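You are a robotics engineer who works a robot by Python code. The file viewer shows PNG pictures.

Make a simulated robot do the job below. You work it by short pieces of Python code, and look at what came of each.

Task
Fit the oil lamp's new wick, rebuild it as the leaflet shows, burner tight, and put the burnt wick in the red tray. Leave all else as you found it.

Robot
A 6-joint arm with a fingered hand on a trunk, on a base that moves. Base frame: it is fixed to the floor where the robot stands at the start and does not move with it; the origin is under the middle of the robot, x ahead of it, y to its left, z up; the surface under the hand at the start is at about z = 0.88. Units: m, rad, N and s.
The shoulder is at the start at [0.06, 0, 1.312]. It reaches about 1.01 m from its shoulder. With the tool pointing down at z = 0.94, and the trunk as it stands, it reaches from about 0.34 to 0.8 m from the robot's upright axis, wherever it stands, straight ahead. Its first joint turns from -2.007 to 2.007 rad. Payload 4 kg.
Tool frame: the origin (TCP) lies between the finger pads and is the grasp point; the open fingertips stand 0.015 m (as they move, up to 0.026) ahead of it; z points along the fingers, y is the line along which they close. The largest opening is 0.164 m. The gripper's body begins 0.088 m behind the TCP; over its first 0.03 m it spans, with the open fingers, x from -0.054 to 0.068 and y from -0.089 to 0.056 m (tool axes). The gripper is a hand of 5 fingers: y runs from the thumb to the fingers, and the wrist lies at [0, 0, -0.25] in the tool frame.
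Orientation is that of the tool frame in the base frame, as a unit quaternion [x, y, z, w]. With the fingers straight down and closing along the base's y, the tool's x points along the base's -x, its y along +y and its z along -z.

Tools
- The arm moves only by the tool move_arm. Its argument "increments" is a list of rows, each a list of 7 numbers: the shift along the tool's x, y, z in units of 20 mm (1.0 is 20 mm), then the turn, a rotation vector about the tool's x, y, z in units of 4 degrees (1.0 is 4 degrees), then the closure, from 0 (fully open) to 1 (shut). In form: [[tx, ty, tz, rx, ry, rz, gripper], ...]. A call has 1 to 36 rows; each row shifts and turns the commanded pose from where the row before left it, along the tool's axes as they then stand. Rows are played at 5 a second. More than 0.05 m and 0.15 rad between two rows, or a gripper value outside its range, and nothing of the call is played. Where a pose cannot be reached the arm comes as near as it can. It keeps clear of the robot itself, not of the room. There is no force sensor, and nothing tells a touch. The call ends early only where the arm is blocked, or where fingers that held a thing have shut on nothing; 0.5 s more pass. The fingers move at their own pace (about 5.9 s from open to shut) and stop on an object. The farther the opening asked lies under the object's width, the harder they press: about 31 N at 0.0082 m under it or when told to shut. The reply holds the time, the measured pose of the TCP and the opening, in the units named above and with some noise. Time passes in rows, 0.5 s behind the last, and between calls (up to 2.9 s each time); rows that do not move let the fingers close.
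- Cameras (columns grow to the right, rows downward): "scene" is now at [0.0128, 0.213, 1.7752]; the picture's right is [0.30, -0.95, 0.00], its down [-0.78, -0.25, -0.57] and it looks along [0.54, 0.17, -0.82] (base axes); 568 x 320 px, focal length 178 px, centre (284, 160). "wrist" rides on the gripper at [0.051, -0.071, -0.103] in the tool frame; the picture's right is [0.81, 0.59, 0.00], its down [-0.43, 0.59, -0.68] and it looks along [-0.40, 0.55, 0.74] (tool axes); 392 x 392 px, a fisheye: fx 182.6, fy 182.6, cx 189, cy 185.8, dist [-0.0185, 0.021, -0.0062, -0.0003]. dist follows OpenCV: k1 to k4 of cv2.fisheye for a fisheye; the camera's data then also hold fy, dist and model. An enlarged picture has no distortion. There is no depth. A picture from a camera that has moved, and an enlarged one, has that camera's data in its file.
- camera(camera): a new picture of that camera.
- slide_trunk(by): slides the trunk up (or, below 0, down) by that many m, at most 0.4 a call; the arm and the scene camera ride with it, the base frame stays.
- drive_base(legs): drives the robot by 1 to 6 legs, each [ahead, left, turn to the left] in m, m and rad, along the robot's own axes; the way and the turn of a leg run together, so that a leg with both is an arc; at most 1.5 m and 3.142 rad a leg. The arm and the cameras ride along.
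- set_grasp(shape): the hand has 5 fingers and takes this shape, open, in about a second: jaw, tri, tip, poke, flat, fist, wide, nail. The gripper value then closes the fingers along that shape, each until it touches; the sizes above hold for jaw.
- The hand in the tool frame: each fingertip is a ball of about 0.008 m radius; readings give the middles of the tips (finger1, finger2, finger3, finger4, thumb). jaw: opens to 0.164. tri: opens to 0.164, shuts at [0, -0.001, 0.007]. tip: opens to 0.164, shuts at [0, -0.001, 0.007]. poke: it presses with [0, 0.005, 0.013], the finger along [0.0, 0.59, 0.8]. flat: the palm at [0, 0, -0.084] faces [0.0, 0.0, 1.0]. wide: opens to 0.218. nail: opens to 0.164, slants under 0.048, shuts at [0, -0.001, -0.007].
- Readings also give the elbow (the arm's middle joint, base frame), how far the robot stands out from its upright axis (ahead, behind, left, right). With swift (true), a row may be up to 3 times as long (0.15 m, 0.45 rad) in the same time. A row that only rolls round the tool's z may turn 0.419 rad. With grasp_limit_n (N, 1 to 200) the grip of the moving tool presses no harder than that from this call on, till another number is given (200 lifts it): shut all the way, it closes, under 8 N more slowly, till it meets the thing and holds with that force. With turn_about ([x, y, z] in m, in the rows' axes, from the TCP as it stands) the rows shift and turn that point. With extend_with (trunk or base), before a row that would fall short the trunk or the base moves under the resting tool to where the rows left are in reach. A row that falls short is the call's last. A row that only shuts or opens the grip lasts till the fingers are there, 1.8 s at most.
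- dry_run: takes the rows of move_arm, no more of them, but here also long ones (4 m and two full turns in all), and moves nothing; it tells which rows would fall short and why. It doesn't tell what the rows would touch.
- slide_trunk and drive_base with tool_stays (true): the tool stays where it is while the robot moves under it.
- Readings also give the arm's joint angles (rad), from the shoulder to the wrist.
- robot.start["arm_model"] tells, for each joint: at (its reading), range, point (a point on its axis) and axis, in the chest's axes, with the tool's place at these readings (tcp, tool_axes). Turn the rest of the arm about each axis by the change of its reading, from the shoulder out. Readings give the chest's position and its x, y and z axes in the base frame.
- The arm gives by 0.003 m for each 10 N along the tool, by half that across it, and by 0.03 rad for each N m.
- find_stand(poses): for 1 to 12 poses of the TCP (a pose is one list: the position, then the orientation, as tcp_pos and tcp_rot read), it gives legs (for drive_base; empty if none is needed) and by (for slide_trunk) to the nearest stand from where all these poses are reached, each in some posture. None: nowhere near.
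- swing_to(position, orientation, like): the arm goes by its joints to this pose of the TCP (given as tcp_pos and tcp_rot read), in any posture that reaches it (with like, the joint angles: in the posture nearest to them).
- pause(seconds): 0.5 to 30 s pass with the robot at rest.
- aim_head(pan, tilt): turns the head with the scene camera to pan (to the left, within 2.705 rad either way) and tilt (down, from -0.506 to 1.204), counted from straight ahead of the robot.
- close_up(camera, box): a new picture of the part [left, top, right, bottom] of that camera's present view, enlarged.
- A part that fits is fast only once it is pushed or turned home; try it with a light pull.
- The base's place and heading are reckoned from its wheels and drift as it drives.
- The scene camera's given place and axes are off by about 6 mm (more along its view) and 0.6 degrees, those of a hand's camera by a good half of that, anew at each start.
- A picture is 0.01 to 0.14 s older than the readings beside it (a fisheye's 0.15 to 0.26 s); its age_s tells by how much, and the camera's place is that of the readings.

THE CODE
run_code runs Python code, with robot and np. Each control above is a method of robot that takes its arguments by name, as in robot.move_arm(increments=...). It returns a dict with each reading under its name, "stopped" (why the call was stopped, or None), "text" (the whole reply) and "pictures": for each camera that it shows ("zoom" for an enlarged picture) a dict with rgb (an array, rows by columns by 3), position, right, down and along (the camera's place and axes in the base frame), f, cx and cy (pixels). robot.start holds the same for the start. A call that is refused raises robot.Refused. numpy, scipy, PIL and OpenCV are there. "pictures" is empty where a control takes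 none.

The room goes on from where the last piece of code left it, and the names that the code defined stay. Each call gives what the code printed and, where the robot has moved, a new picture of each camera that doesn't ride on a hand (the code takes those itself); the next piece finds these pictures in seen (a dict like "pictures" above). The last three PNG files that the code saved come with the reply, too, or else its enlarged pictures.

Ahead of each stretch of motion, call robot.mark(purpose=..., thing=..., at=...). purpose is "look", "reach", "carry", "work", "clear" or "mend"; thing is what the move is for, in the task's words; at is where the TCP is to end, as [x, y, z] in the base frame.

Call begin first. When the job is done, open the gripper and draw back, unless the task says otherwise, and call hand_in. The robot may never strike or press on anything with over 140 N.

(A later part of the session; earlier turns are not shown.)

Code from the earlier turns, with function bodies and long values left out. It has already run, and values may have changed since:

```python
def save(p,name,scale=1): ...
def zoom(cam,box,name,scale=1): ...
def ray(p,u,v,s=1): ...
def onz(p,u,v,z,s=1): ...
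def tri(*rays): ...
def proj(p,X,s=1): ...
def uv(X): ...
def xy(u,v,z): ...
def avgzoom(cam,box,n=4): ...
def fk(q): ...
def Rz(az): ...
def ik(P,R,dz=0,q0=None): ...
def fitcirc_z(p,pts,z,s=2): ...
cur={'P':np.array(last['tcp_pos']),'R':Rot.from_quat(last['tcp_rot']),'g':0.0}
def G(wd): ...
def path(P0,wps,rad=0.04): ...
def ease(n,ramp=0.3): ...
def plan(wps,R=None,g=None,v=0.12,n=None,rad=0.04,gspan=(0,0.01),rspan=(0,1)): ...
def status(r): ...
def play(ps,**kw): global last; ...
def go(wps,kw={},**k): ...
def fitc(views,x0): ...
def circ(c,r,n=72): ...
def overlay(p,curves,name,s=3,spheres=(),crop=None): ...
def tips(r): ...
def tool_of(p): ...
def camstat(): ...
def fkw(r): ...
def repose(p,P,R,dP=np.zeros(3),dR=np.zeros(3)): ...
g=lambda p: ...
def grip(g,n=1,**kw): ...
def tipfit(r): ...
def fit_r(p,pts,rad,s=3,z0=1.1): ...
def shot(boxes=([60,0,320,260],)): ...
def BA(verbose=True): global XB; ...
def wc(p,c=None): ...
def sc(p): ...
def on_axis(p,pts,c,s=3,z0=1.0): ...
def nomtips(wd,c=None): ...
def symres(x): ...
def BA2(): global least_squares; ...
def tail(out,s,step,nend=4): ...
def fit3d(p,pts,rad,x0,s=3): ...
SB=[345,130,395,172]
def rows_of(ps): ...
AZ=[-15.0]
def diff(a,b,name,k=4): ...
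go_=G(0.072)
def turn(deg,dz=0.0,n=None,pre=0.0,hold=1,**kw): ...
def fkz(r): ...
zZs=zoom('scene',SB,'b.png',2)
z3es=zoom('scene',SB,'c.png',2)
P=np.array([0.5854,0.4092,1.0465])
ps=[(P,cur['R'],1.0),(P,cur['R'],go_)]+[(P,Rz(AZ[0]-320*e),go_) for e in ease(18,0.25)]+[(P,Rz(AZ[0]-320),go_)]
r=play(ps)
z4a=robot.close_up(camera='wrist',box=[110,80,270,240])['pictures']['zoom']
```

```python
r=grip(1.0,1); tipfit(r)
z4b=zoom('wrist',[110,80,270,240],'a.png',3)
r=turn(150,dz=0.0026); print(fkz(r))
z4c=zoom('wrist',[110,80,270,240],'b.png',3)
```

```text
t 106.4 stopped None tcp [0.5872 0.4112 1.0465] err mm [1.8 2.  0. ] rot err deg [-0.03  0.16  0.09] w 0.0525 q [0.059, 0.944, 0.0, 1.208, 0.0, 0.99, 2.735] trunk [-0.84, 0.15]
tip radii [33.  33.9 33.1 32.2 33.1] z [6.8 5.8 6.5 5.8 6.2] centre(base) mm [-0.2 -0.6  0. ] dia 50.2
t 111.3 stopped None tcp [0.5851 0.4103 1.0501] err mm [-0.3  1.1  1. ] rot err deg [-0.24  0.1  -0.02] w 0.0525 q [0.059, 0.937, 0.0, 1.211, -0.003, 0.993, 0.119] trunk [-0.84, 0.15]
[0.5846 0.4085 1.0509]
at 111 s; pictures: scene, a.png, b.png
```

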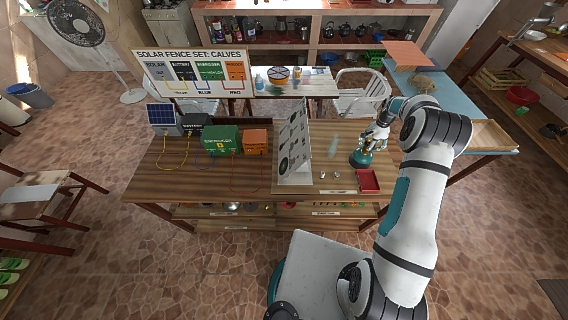

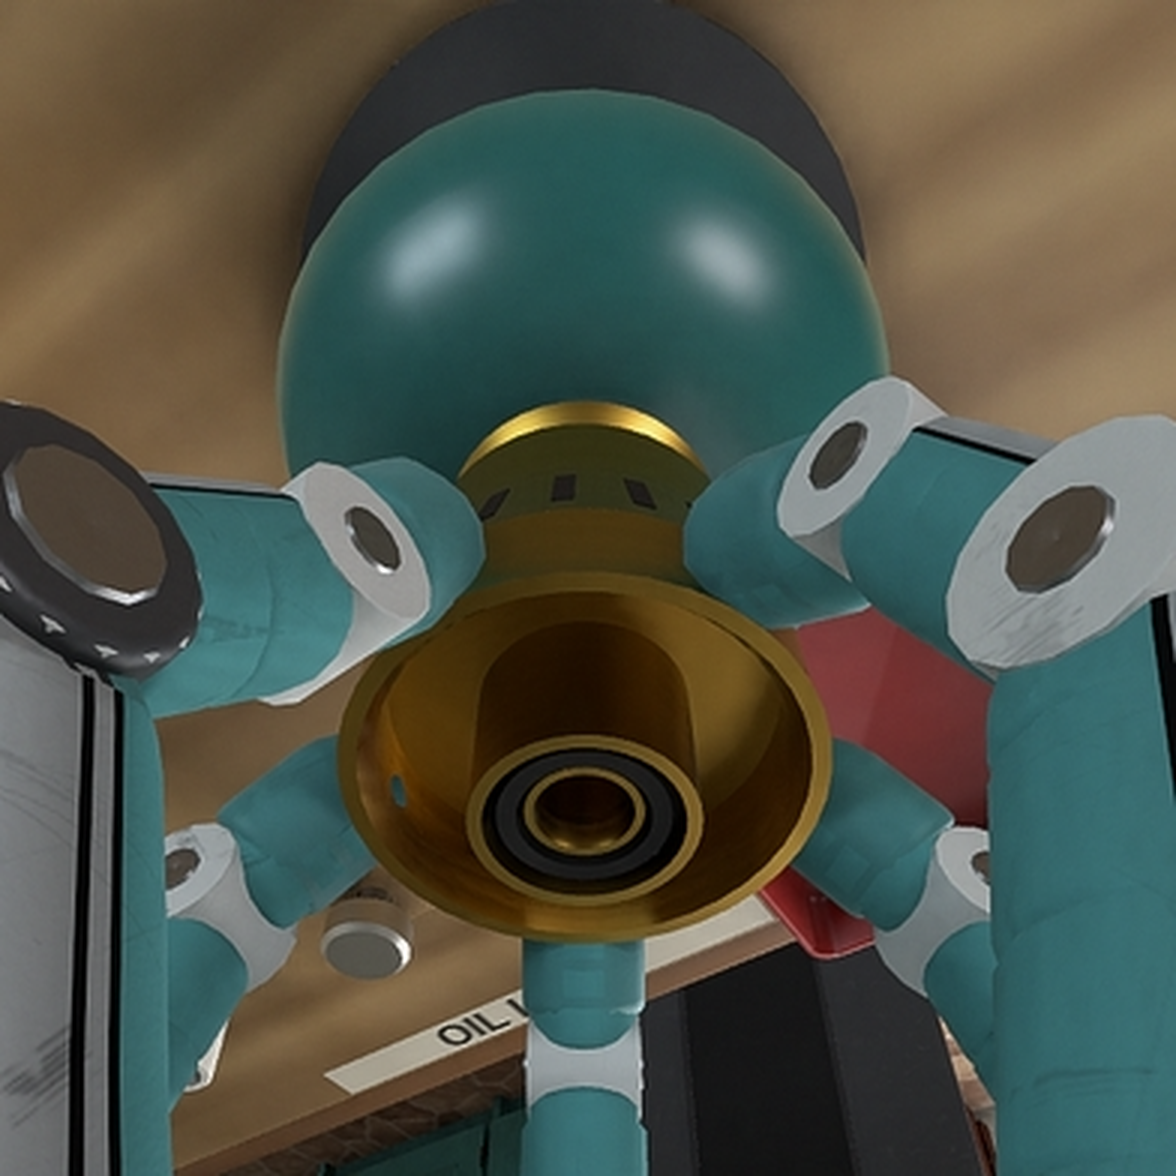

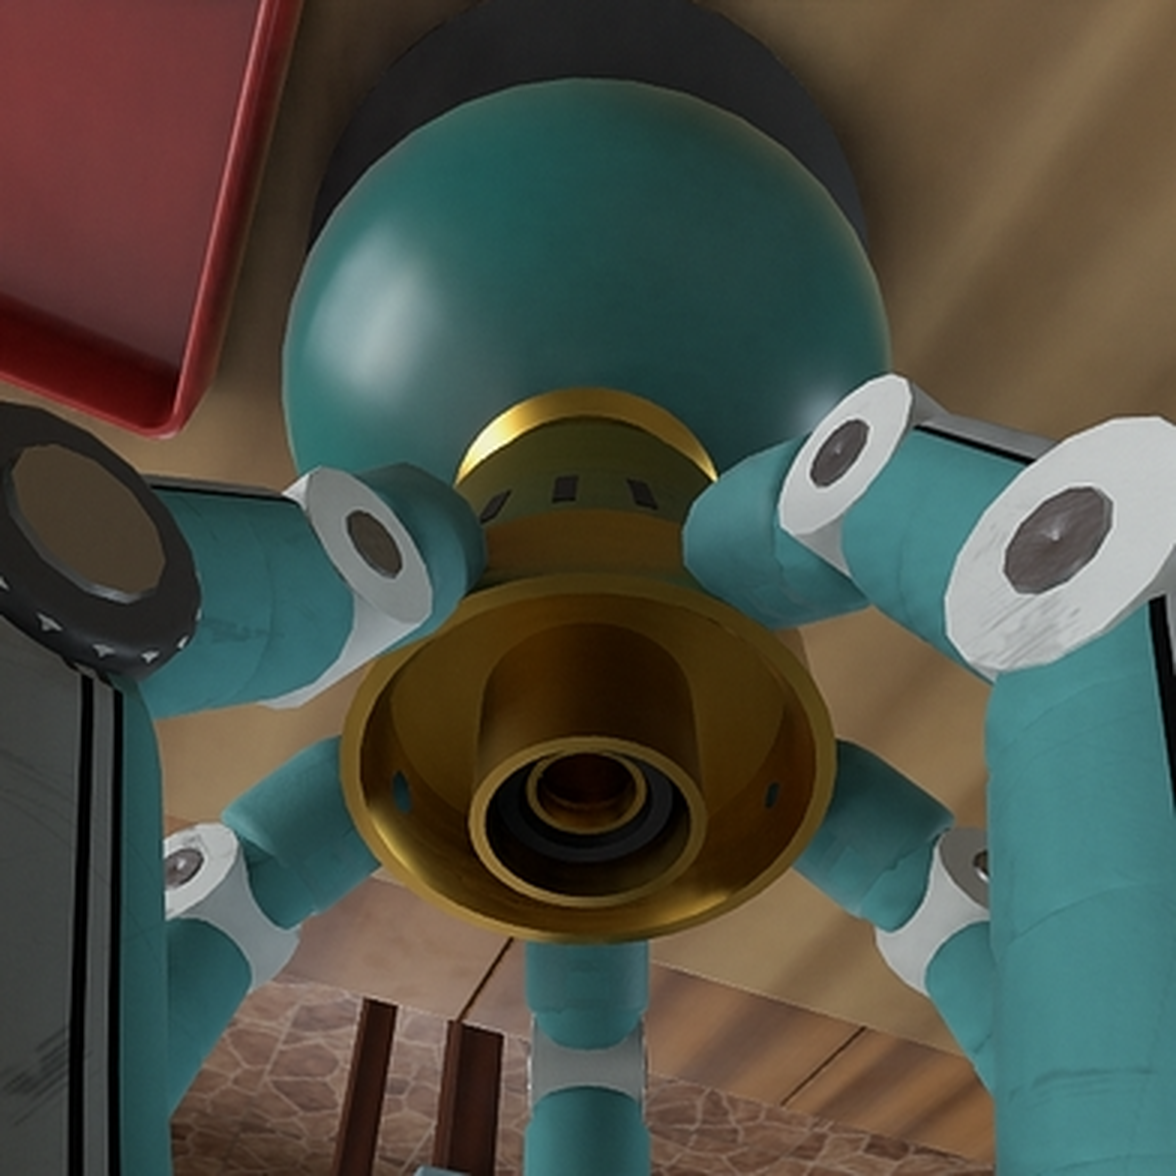

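```python
BS=xy(0.61,0.068,0.945); print(BS,ik(BS,Rz(180)),ik(BS+[0,0,0.18],Rz(180)))
robot.mark(purpose='carry',thing='burner',at=BS.tolist())
ps=plan([[0.5854,0.4092,1.122]],n=10); ps.append(ps[-1])
r=play(ps); tipfit(r); P5=dict(cur)
z5a=zoom('wrist',[120,65,260,205],'a.png',3); z5s=zoom('scene',[345,122,400,168],'b.png',3)
```

```text
[0.5592 0.2531 0.945 ] (array([ 0.3 ,  1.12,  0.  ,  1.15, -0.  ,  0.86, -0.9 ]), 0.0) (array([ 0.3 ,  0.83, -0.  ,  1.2 , -0.  ,  1.11, -0.9 ]), 0.0)
t 113.7 stopped None tcp [0.5858 0.41   1.1228] err mm [0.4 0.8 0.8] rot err deg [-0.07  0.09 -0.02] w 0.0525 q [0.059, 0.84, 0.0, 1.19, -0.003, 1.114, 0.12] trunk [-0.84, 0.15]
tip radii [33.  33.9 32.2 32.2 33.1] z [6.4 5.8 5.9 5.8 6.2] centre(base) mm [0.2 0.7 0. ] dia 49.8
at 114 s; pictures: scene, a.png, b.png
```

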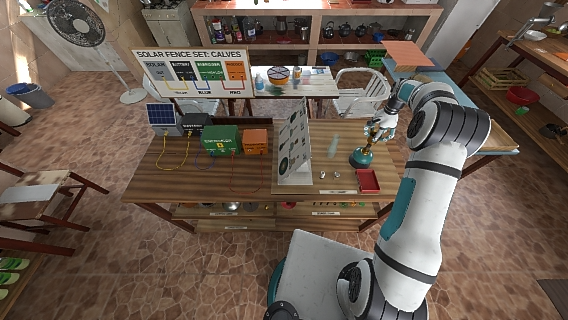

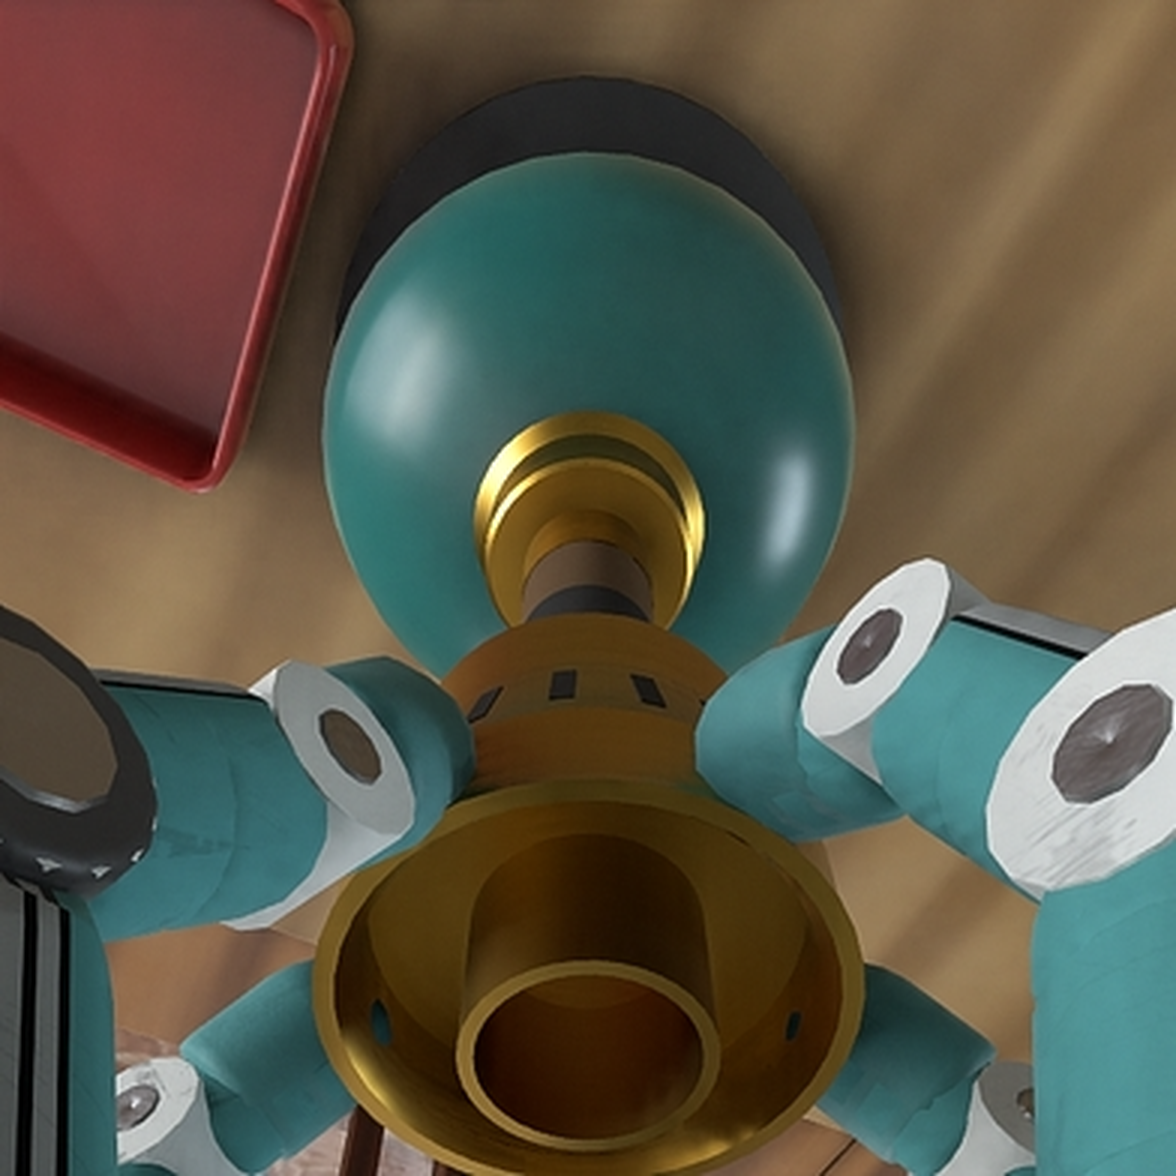

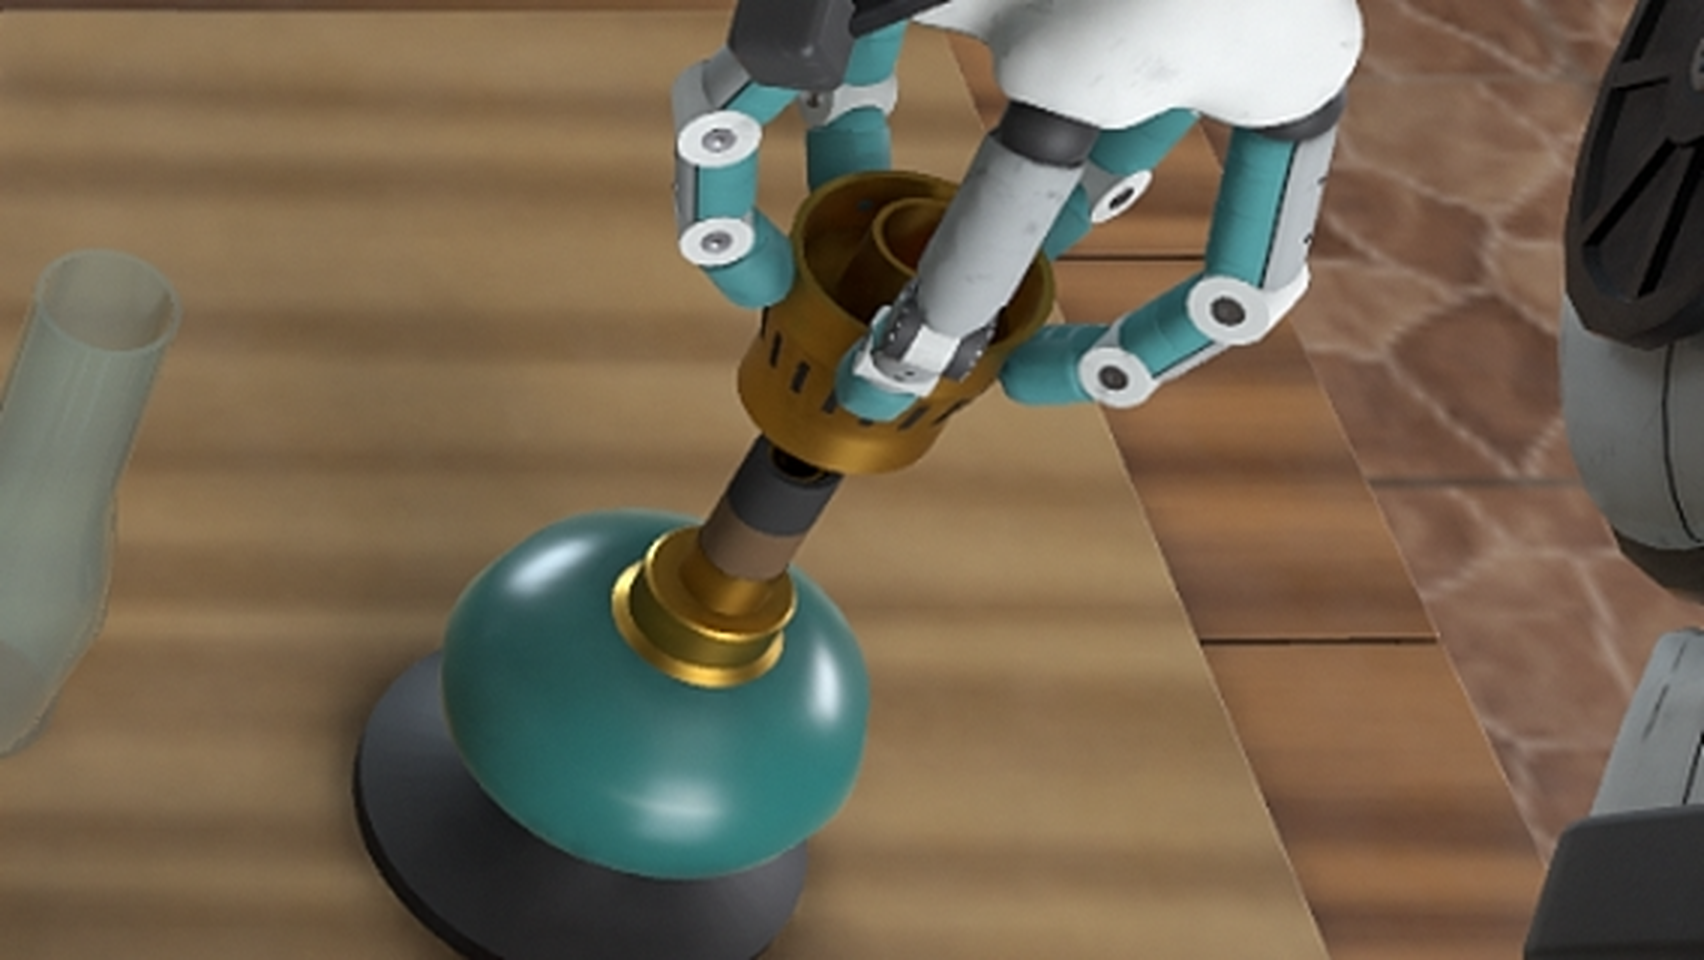

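```python
W5=wc(z5a);S5=sc(z5s)
print('burner bottom',fitc([(W5,3,[(440,683),(500,632),(588,612),(676,632),(728,675)]),(S5,3,[(738,385),(760,432),(810,465),(865,474),(915,458)])],[.585,.409,1.075,.024]))
print('burner rim',fitc([(W5,3,[(313,985),(588,779),(865,985)]),(S5,3,[(791,240),(885,171),(1057,295),(830,315)])],[.585,.409,1.125,.03]))
print('collar base',fitc([(W5,3,[(474,520),(510,442),(590,410),(670,442),(705,520)]),(S5,3,[(612,600),(640,657),(715,686),(783,645)])],[.585,.409,.99,.024]))
print('neck top',fitc([(W5,3,[(483,560),(515,487),(590,457),(665,487),(697,560)]),(S5,3,[(644,565),(670,617),(735,641),(796,605)])],[.585,.409,1.0,.02]))
```

```text
burner bottom (array([0.5845, 0.4102, 1.0781, 0.0237]), 0.00037)
burner rim (array([0.5867, 0.4085, 1.1245, 0.0303]), 0.00026)
collar base (array([0.5857, 0.4102, 0.9878, 0.0224]), 0.00031)
neck top (array([0.586 , 0.4101, 1.0033, 0.0197]), 0.00023)
at 114 s; pictures: none, as the robot has not moved
```

```python
BS[2]=0.9395
robot.mark(purpose='carry',thing='burner',at=BS.tolist())
ps=plan([[BS[0],BS[1],1.128],[BS[0],BS[1],0.946]],R=Rz(190),v=0.13,rad=0.08,rspan=(0.05,0.85))
ps+=[(np.array([BS[0],BS[1],z_]),Rz(190),1.0) for z_ in (0.9425,0.9395,0.9395)]
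r=play(ps); print(fkz(r)); _=camstat(); P6=dict(cur)
z6a=zoom('wrist',[110,80,270,240],'a.png',3); z6s=zoom('scene',[360,135,430,190],'b.png',2)
```

```text
t 117.7 stopped None tcp [0.5596 0.2542 0.9408] err mm [0.4 1.1 1.3] rot err deg [-0.15 -0.06 -0.46] w 0.0525 q [0.297, 1.131, 0.0, 1.154, -0.002, 0.855, -1.072] trunk [-0.84, 0.15]
[0.5588 0.2533 0.9399]
cam-tcp [0.5601 0.2552 0.9419] err mm [0.9 2.1 2.4] rot [-0.09 -0.1  -0.33]
at 118 s; pictures: scene, a.png, b.png
```

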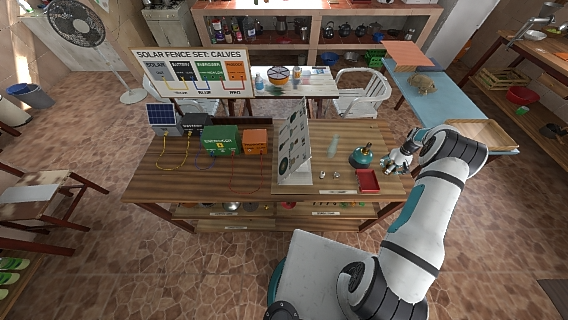

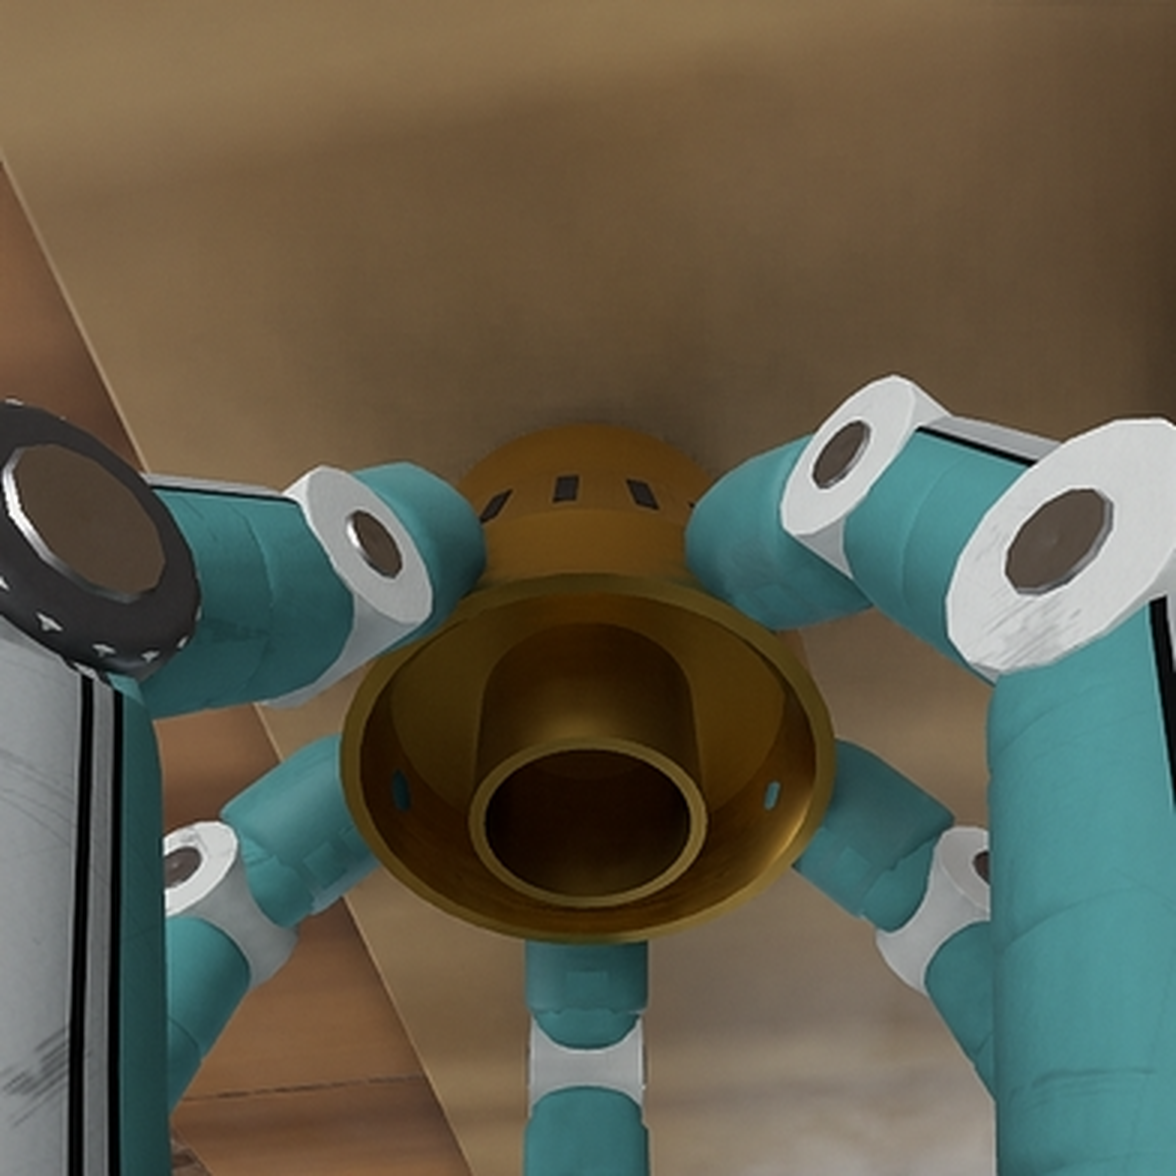

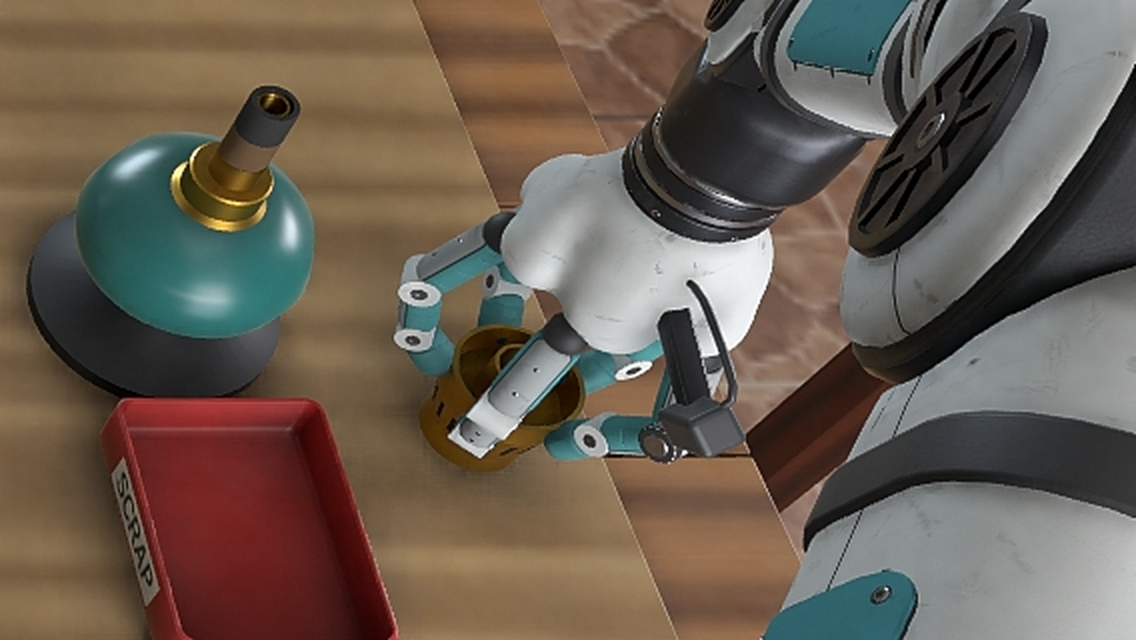

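```python
robot.mark(purpose='clear',thing='burner',at=[BS[0],BS[1],1.0])
r=grip(G(0.074),1)
z7a=zoom('wrist',[110,80,270,240],'c.png',3); P7=dict(cur)
LX=np.array([0.5857,0.4098])
robot.mark(purpose='reach',thing='burnt wick',at=[*LX,1.048])
ps=plan([[BS[0],BS[1],1.115],[*LX,1.12],[*LX,1.085]],R=Rz(233),g=G(0.04),gspan=(0.2,0.7),rspan=(0.12,0.9),v=0.14,rad=[0.07,0.03]); ps.append(ps[-1])
r=play(ps); _=camstat(); P8=dict(cur)
z8a=zoom('wrist',[120,80,260,220],'a.png',3); z8s=zoom('scene',[345,122,400,168],'b.png',3)
```

```text
t 119.1 stopped None tcp [0.5597 0.2541 0.9412] err mm [0.5 1.  1.7] rot err deg [-0.11  0.04 -0.25] w 0.0756 q [0.297, 1.131, 0.0, 1.152, -0.002, 0.855, -1.072] trunk [-0.84, 0.15]
t 122.7 stopped None tcp [0.5876 0.4111 1.0851] err mm [1.9 1.3 0.1] rot err deg [ 0.11 -0.12 -0.18] w 0.0408 q [0.059, 0.885, 0.0, 1.21, 0.0, 1.044, -1.588] trunk [-0.84, 0.15]
cam-tcp [0.5858 0.4124 1.0859] err mm [0.1 2.6 0.9] rot [-0.03 -0.14 -0.22]
at 123 s; pictures: scene, c.png, a.png, b.png
```

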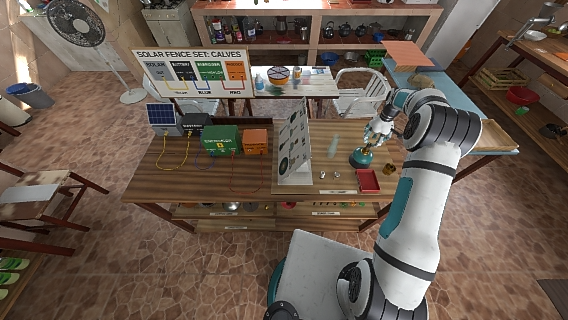

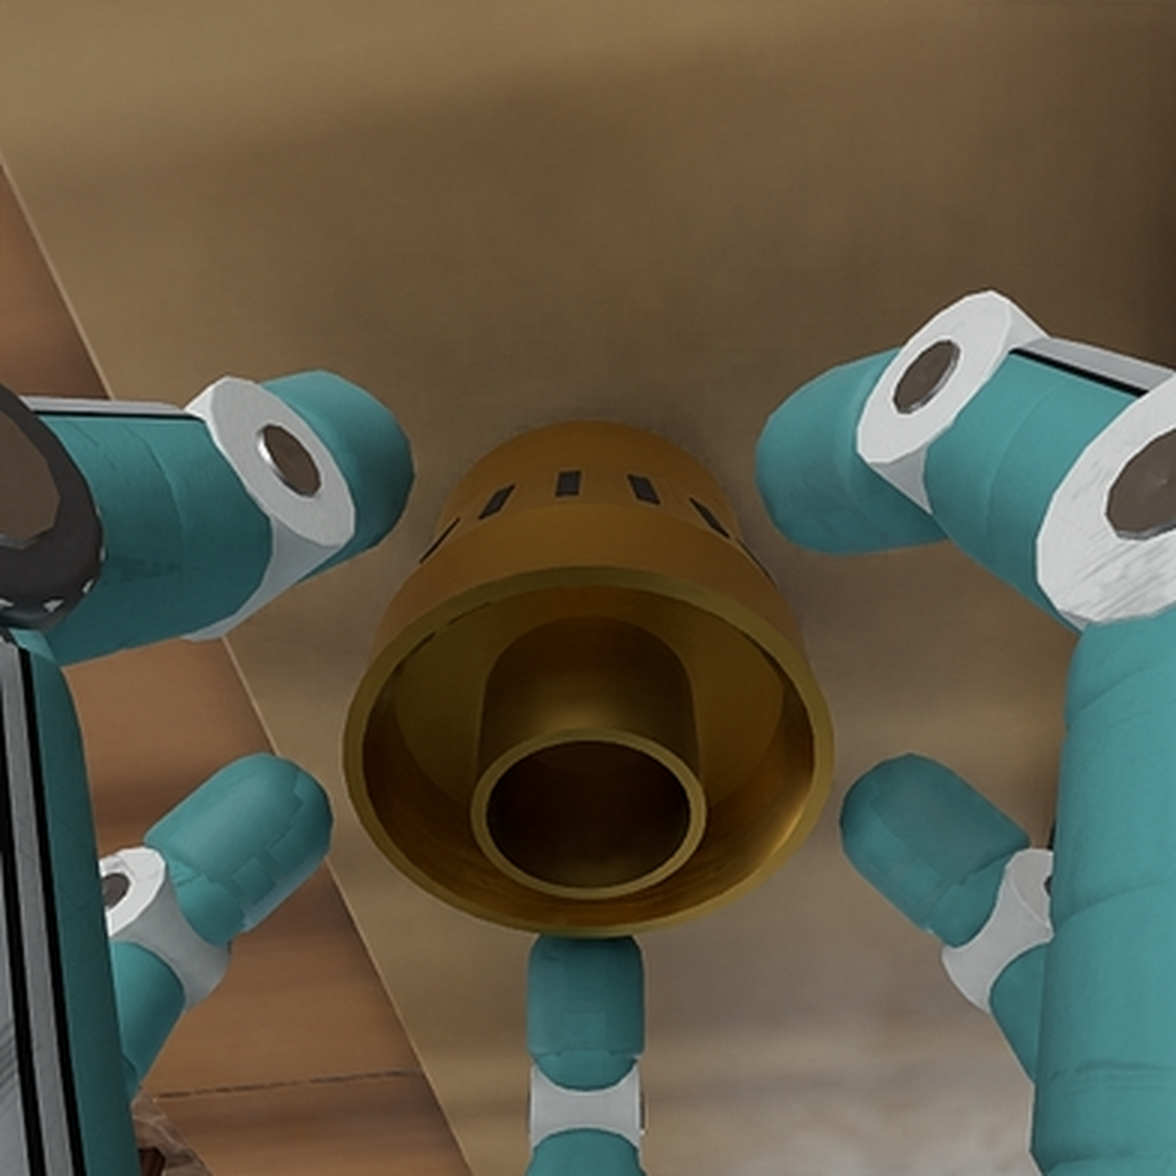

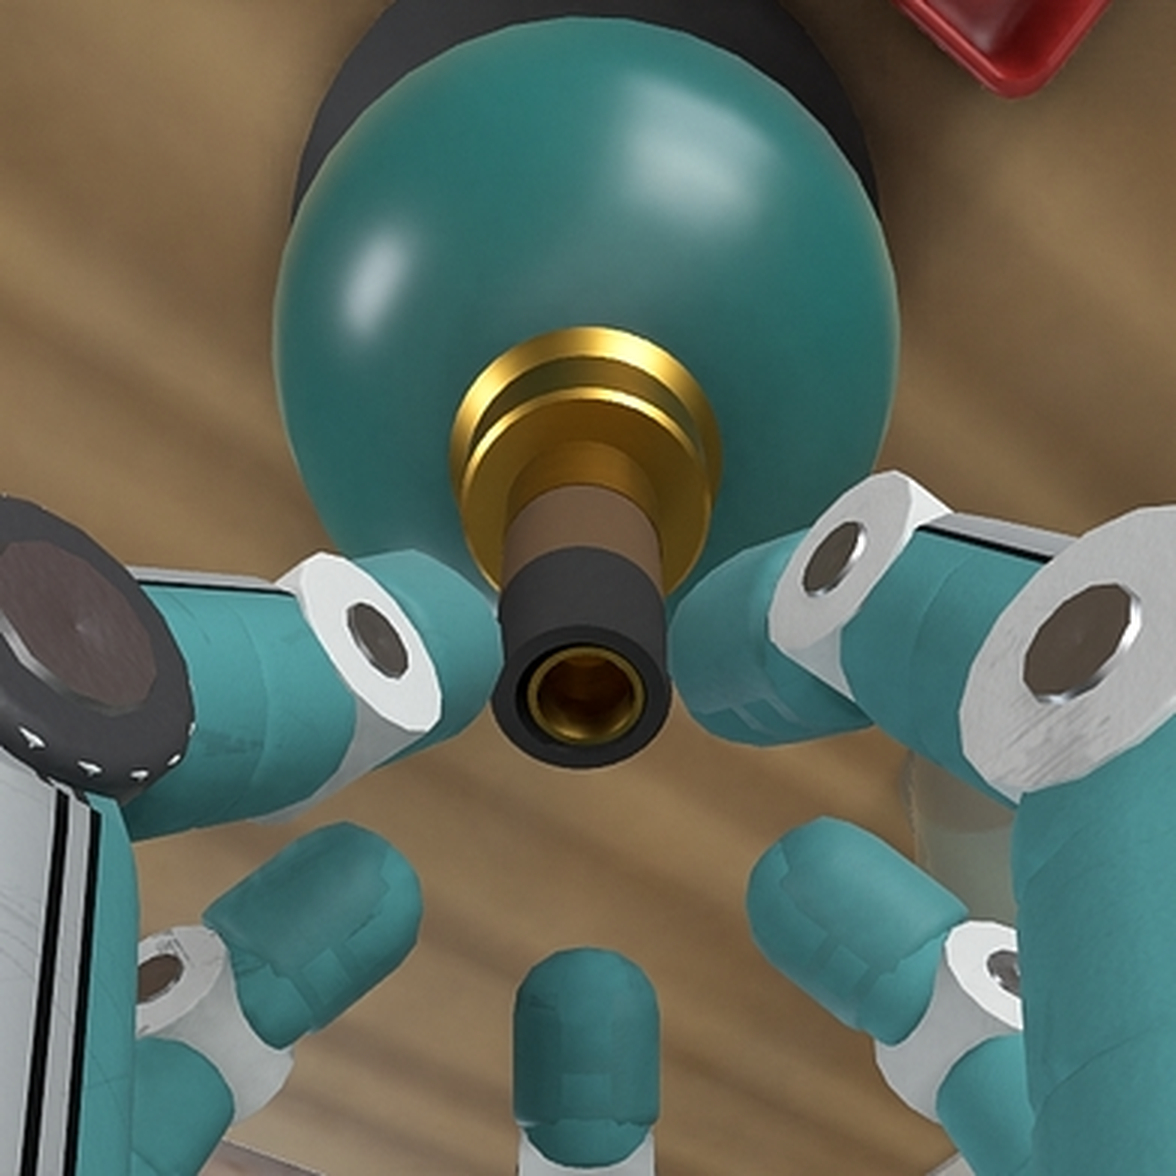

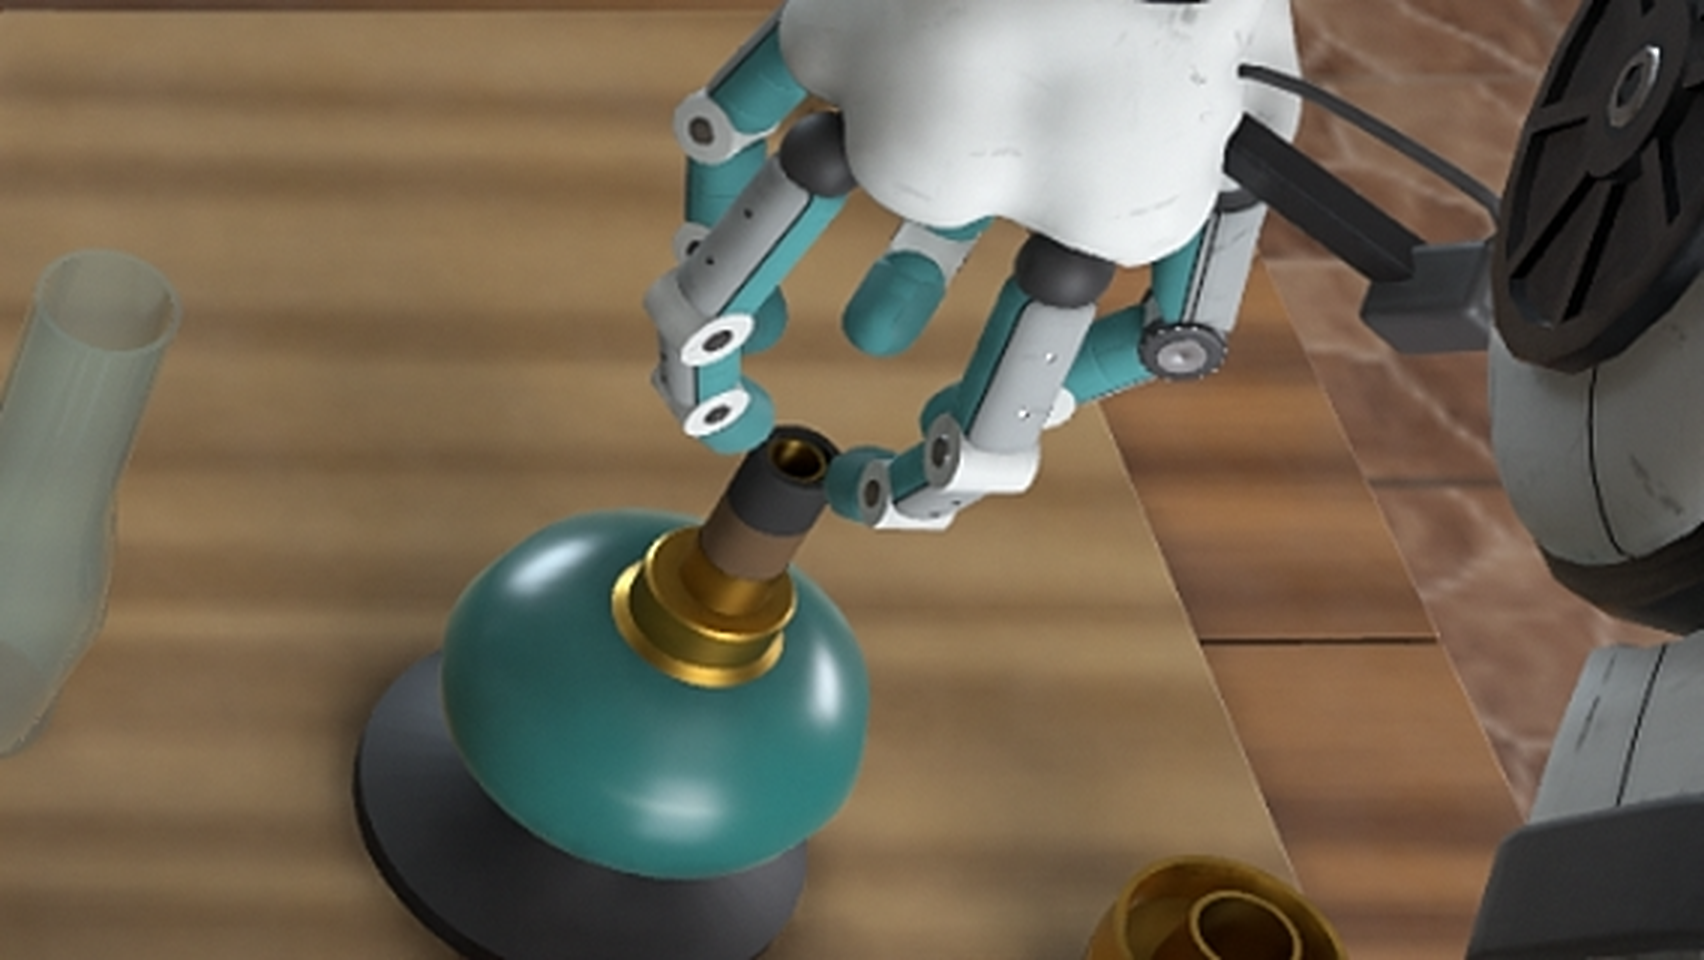

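```python
W8=wc(z8a)
print('tube',fitcirc_z(W8,[(528,693),(587,645),(647,693),(587,743)],1.0539,3),'wick',fitcirc_z(W8,[(493,700),(582,625),(671,700),(582,771)],1.0547,3),'neck',fitcirc_z(W8,[(460,505),(500,420),(587,386),(675,420),(713,505)],1.0033,3))
print('burner at',fit_r(wc(z7a,P7),[(343,752),(588,566),(834,752),(588,937)],0.03,3,0.944),P7['P'])
r=go([[*LX,1.049]],g=G(0.033),n=6)
WB=[140,100,240,200]
z9a=zoom('wrist',[130,110,250,230],'a.png',2)
r=grip(1.0,1,grasp_limit_n=8); tipfit(r)
z9b=zoom('wrist',[130,110,250,230],'b.png',3); P9=dict(cur)
```

```text
tube (array([0.5842, 0.4086, 0.0073]), 0.0001054661482734031) wick (array([0.585 , 0.4084, 0.0108]), 0.00016380630392801902) neck (array([0.5845, 0.4089, 0.0194]), 5.126793500305987e-05)
burner at (array([0.5594, 0.2537, 0.9412]), 1e-05) [0.5592 0.2531 0.9395]
t 124.2 stopped None tcp [0.5885 0.4125 1.0479] err mm [ 2.8  2.7 -1.1] rot err deg [ 0.11 -0.   -0.18] w 0.0333 q [0.059, 0.941, 0.0, 1.206, 0.0, 0.991, -1.588] trunk [-0.84, 0.15]
t 125.9 stopped None tcp [0.5882 0.4123 1.0483] err mm [ 2.5  2.5 -0.7] rot err deg [ 0.11 -0.   -0.18] w 0.0169 q [0.059, 0.941, 0.0, 1.206, 0.0, 0.991, -1.588] trunk [-0.84, 0.15]
tip radii [17.6 16.9 16.4 15.6 16.6] z [7.6 6.2 6.9 6.1 7.3] centre(base) mm [-0.9  0.1  0. ] dia 17.3
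at 126 s; pictures: scene, a.png, b.png
```

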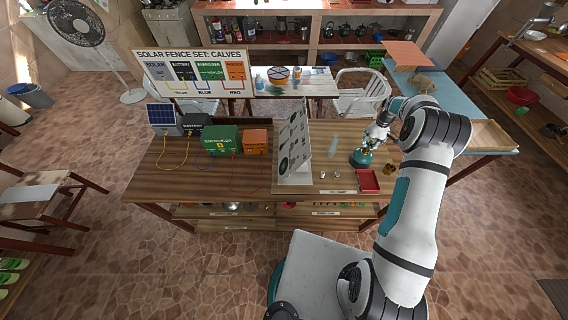

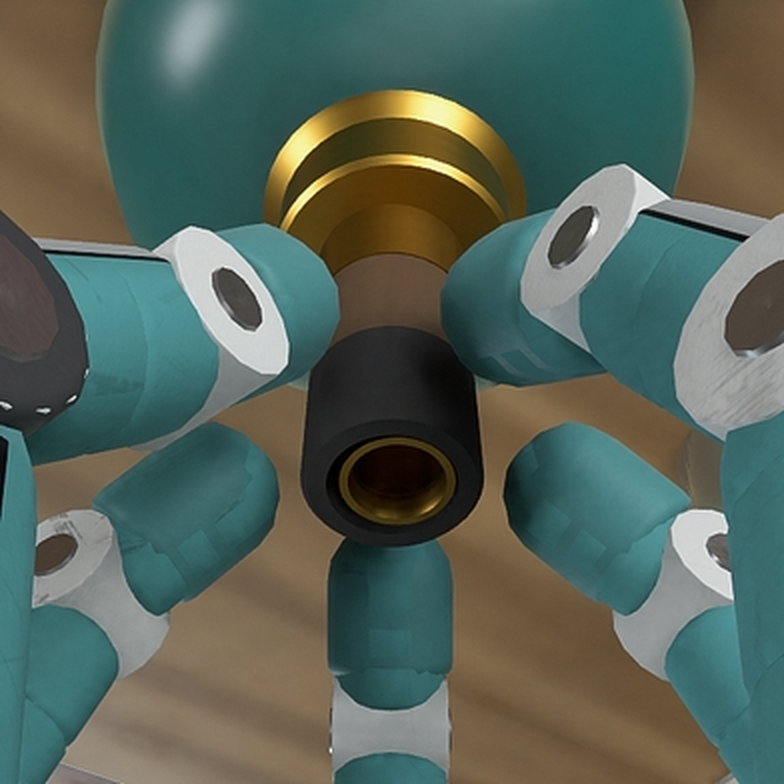

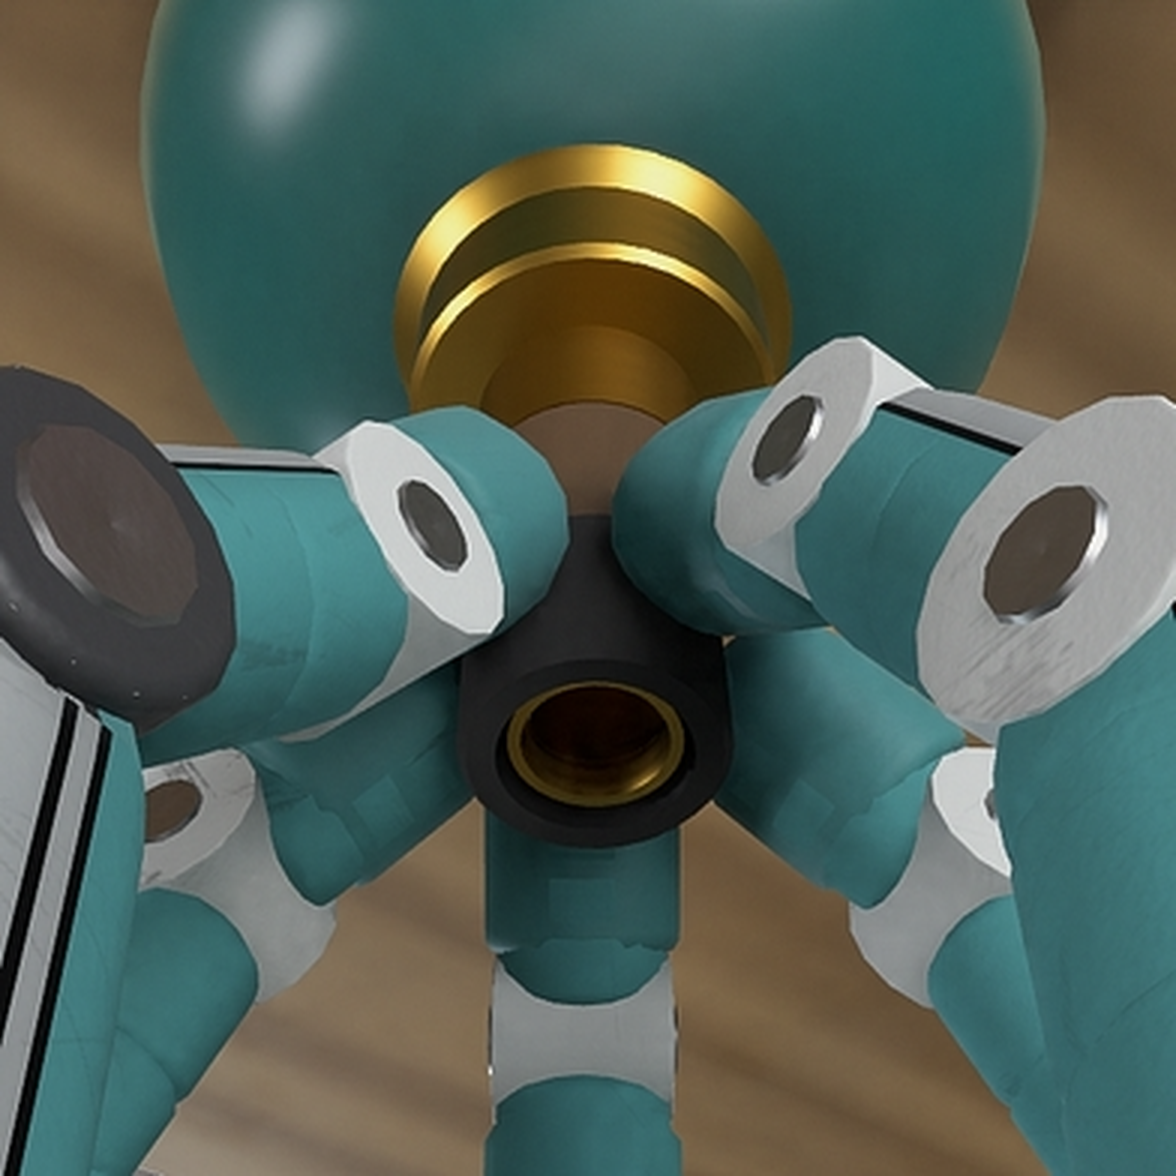

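```python
TR=np.array([0.455,0.357])
robot.mark(purpose='carry',thing='burnt wick',at=[*TR,0.945])
ps=plan([[0.585,0.4094,1.055],[0.585,0.4094,1.096]],n=7,rad=0.005); ps.append(ps[-1])
r=play(ps); tipfit(r); P10=dict(cur)
z10=zoom('wrist',WB,'a.png',3); z10s=zoom('scene',[345,122,400,168],'b.png',3)
z10t=zoom('scene',[345,155,400,200],'c.png',2)
```

```text
t 128.0 stopped None tcp [0.5859 0.4106 1.0956] err mm [ 0.9  1.2 -0.4] rot err deg [ 0.11 -0.12 -0.18] w 0.0162 q [0.061, 0.866, 0.0, 1.213, 0.0, 1.059, -1.59] trunk [-0.84, 0.15]
tip radii [16.5 16.9 16.4 15.6 16.6] z [7.2 6.2 6.9 6.1 7.3] centre(base) mm [-0.5  0.2  0. ] dia 16.8
at 128 s; pictures: scene, a.png, b.png, c.png
```

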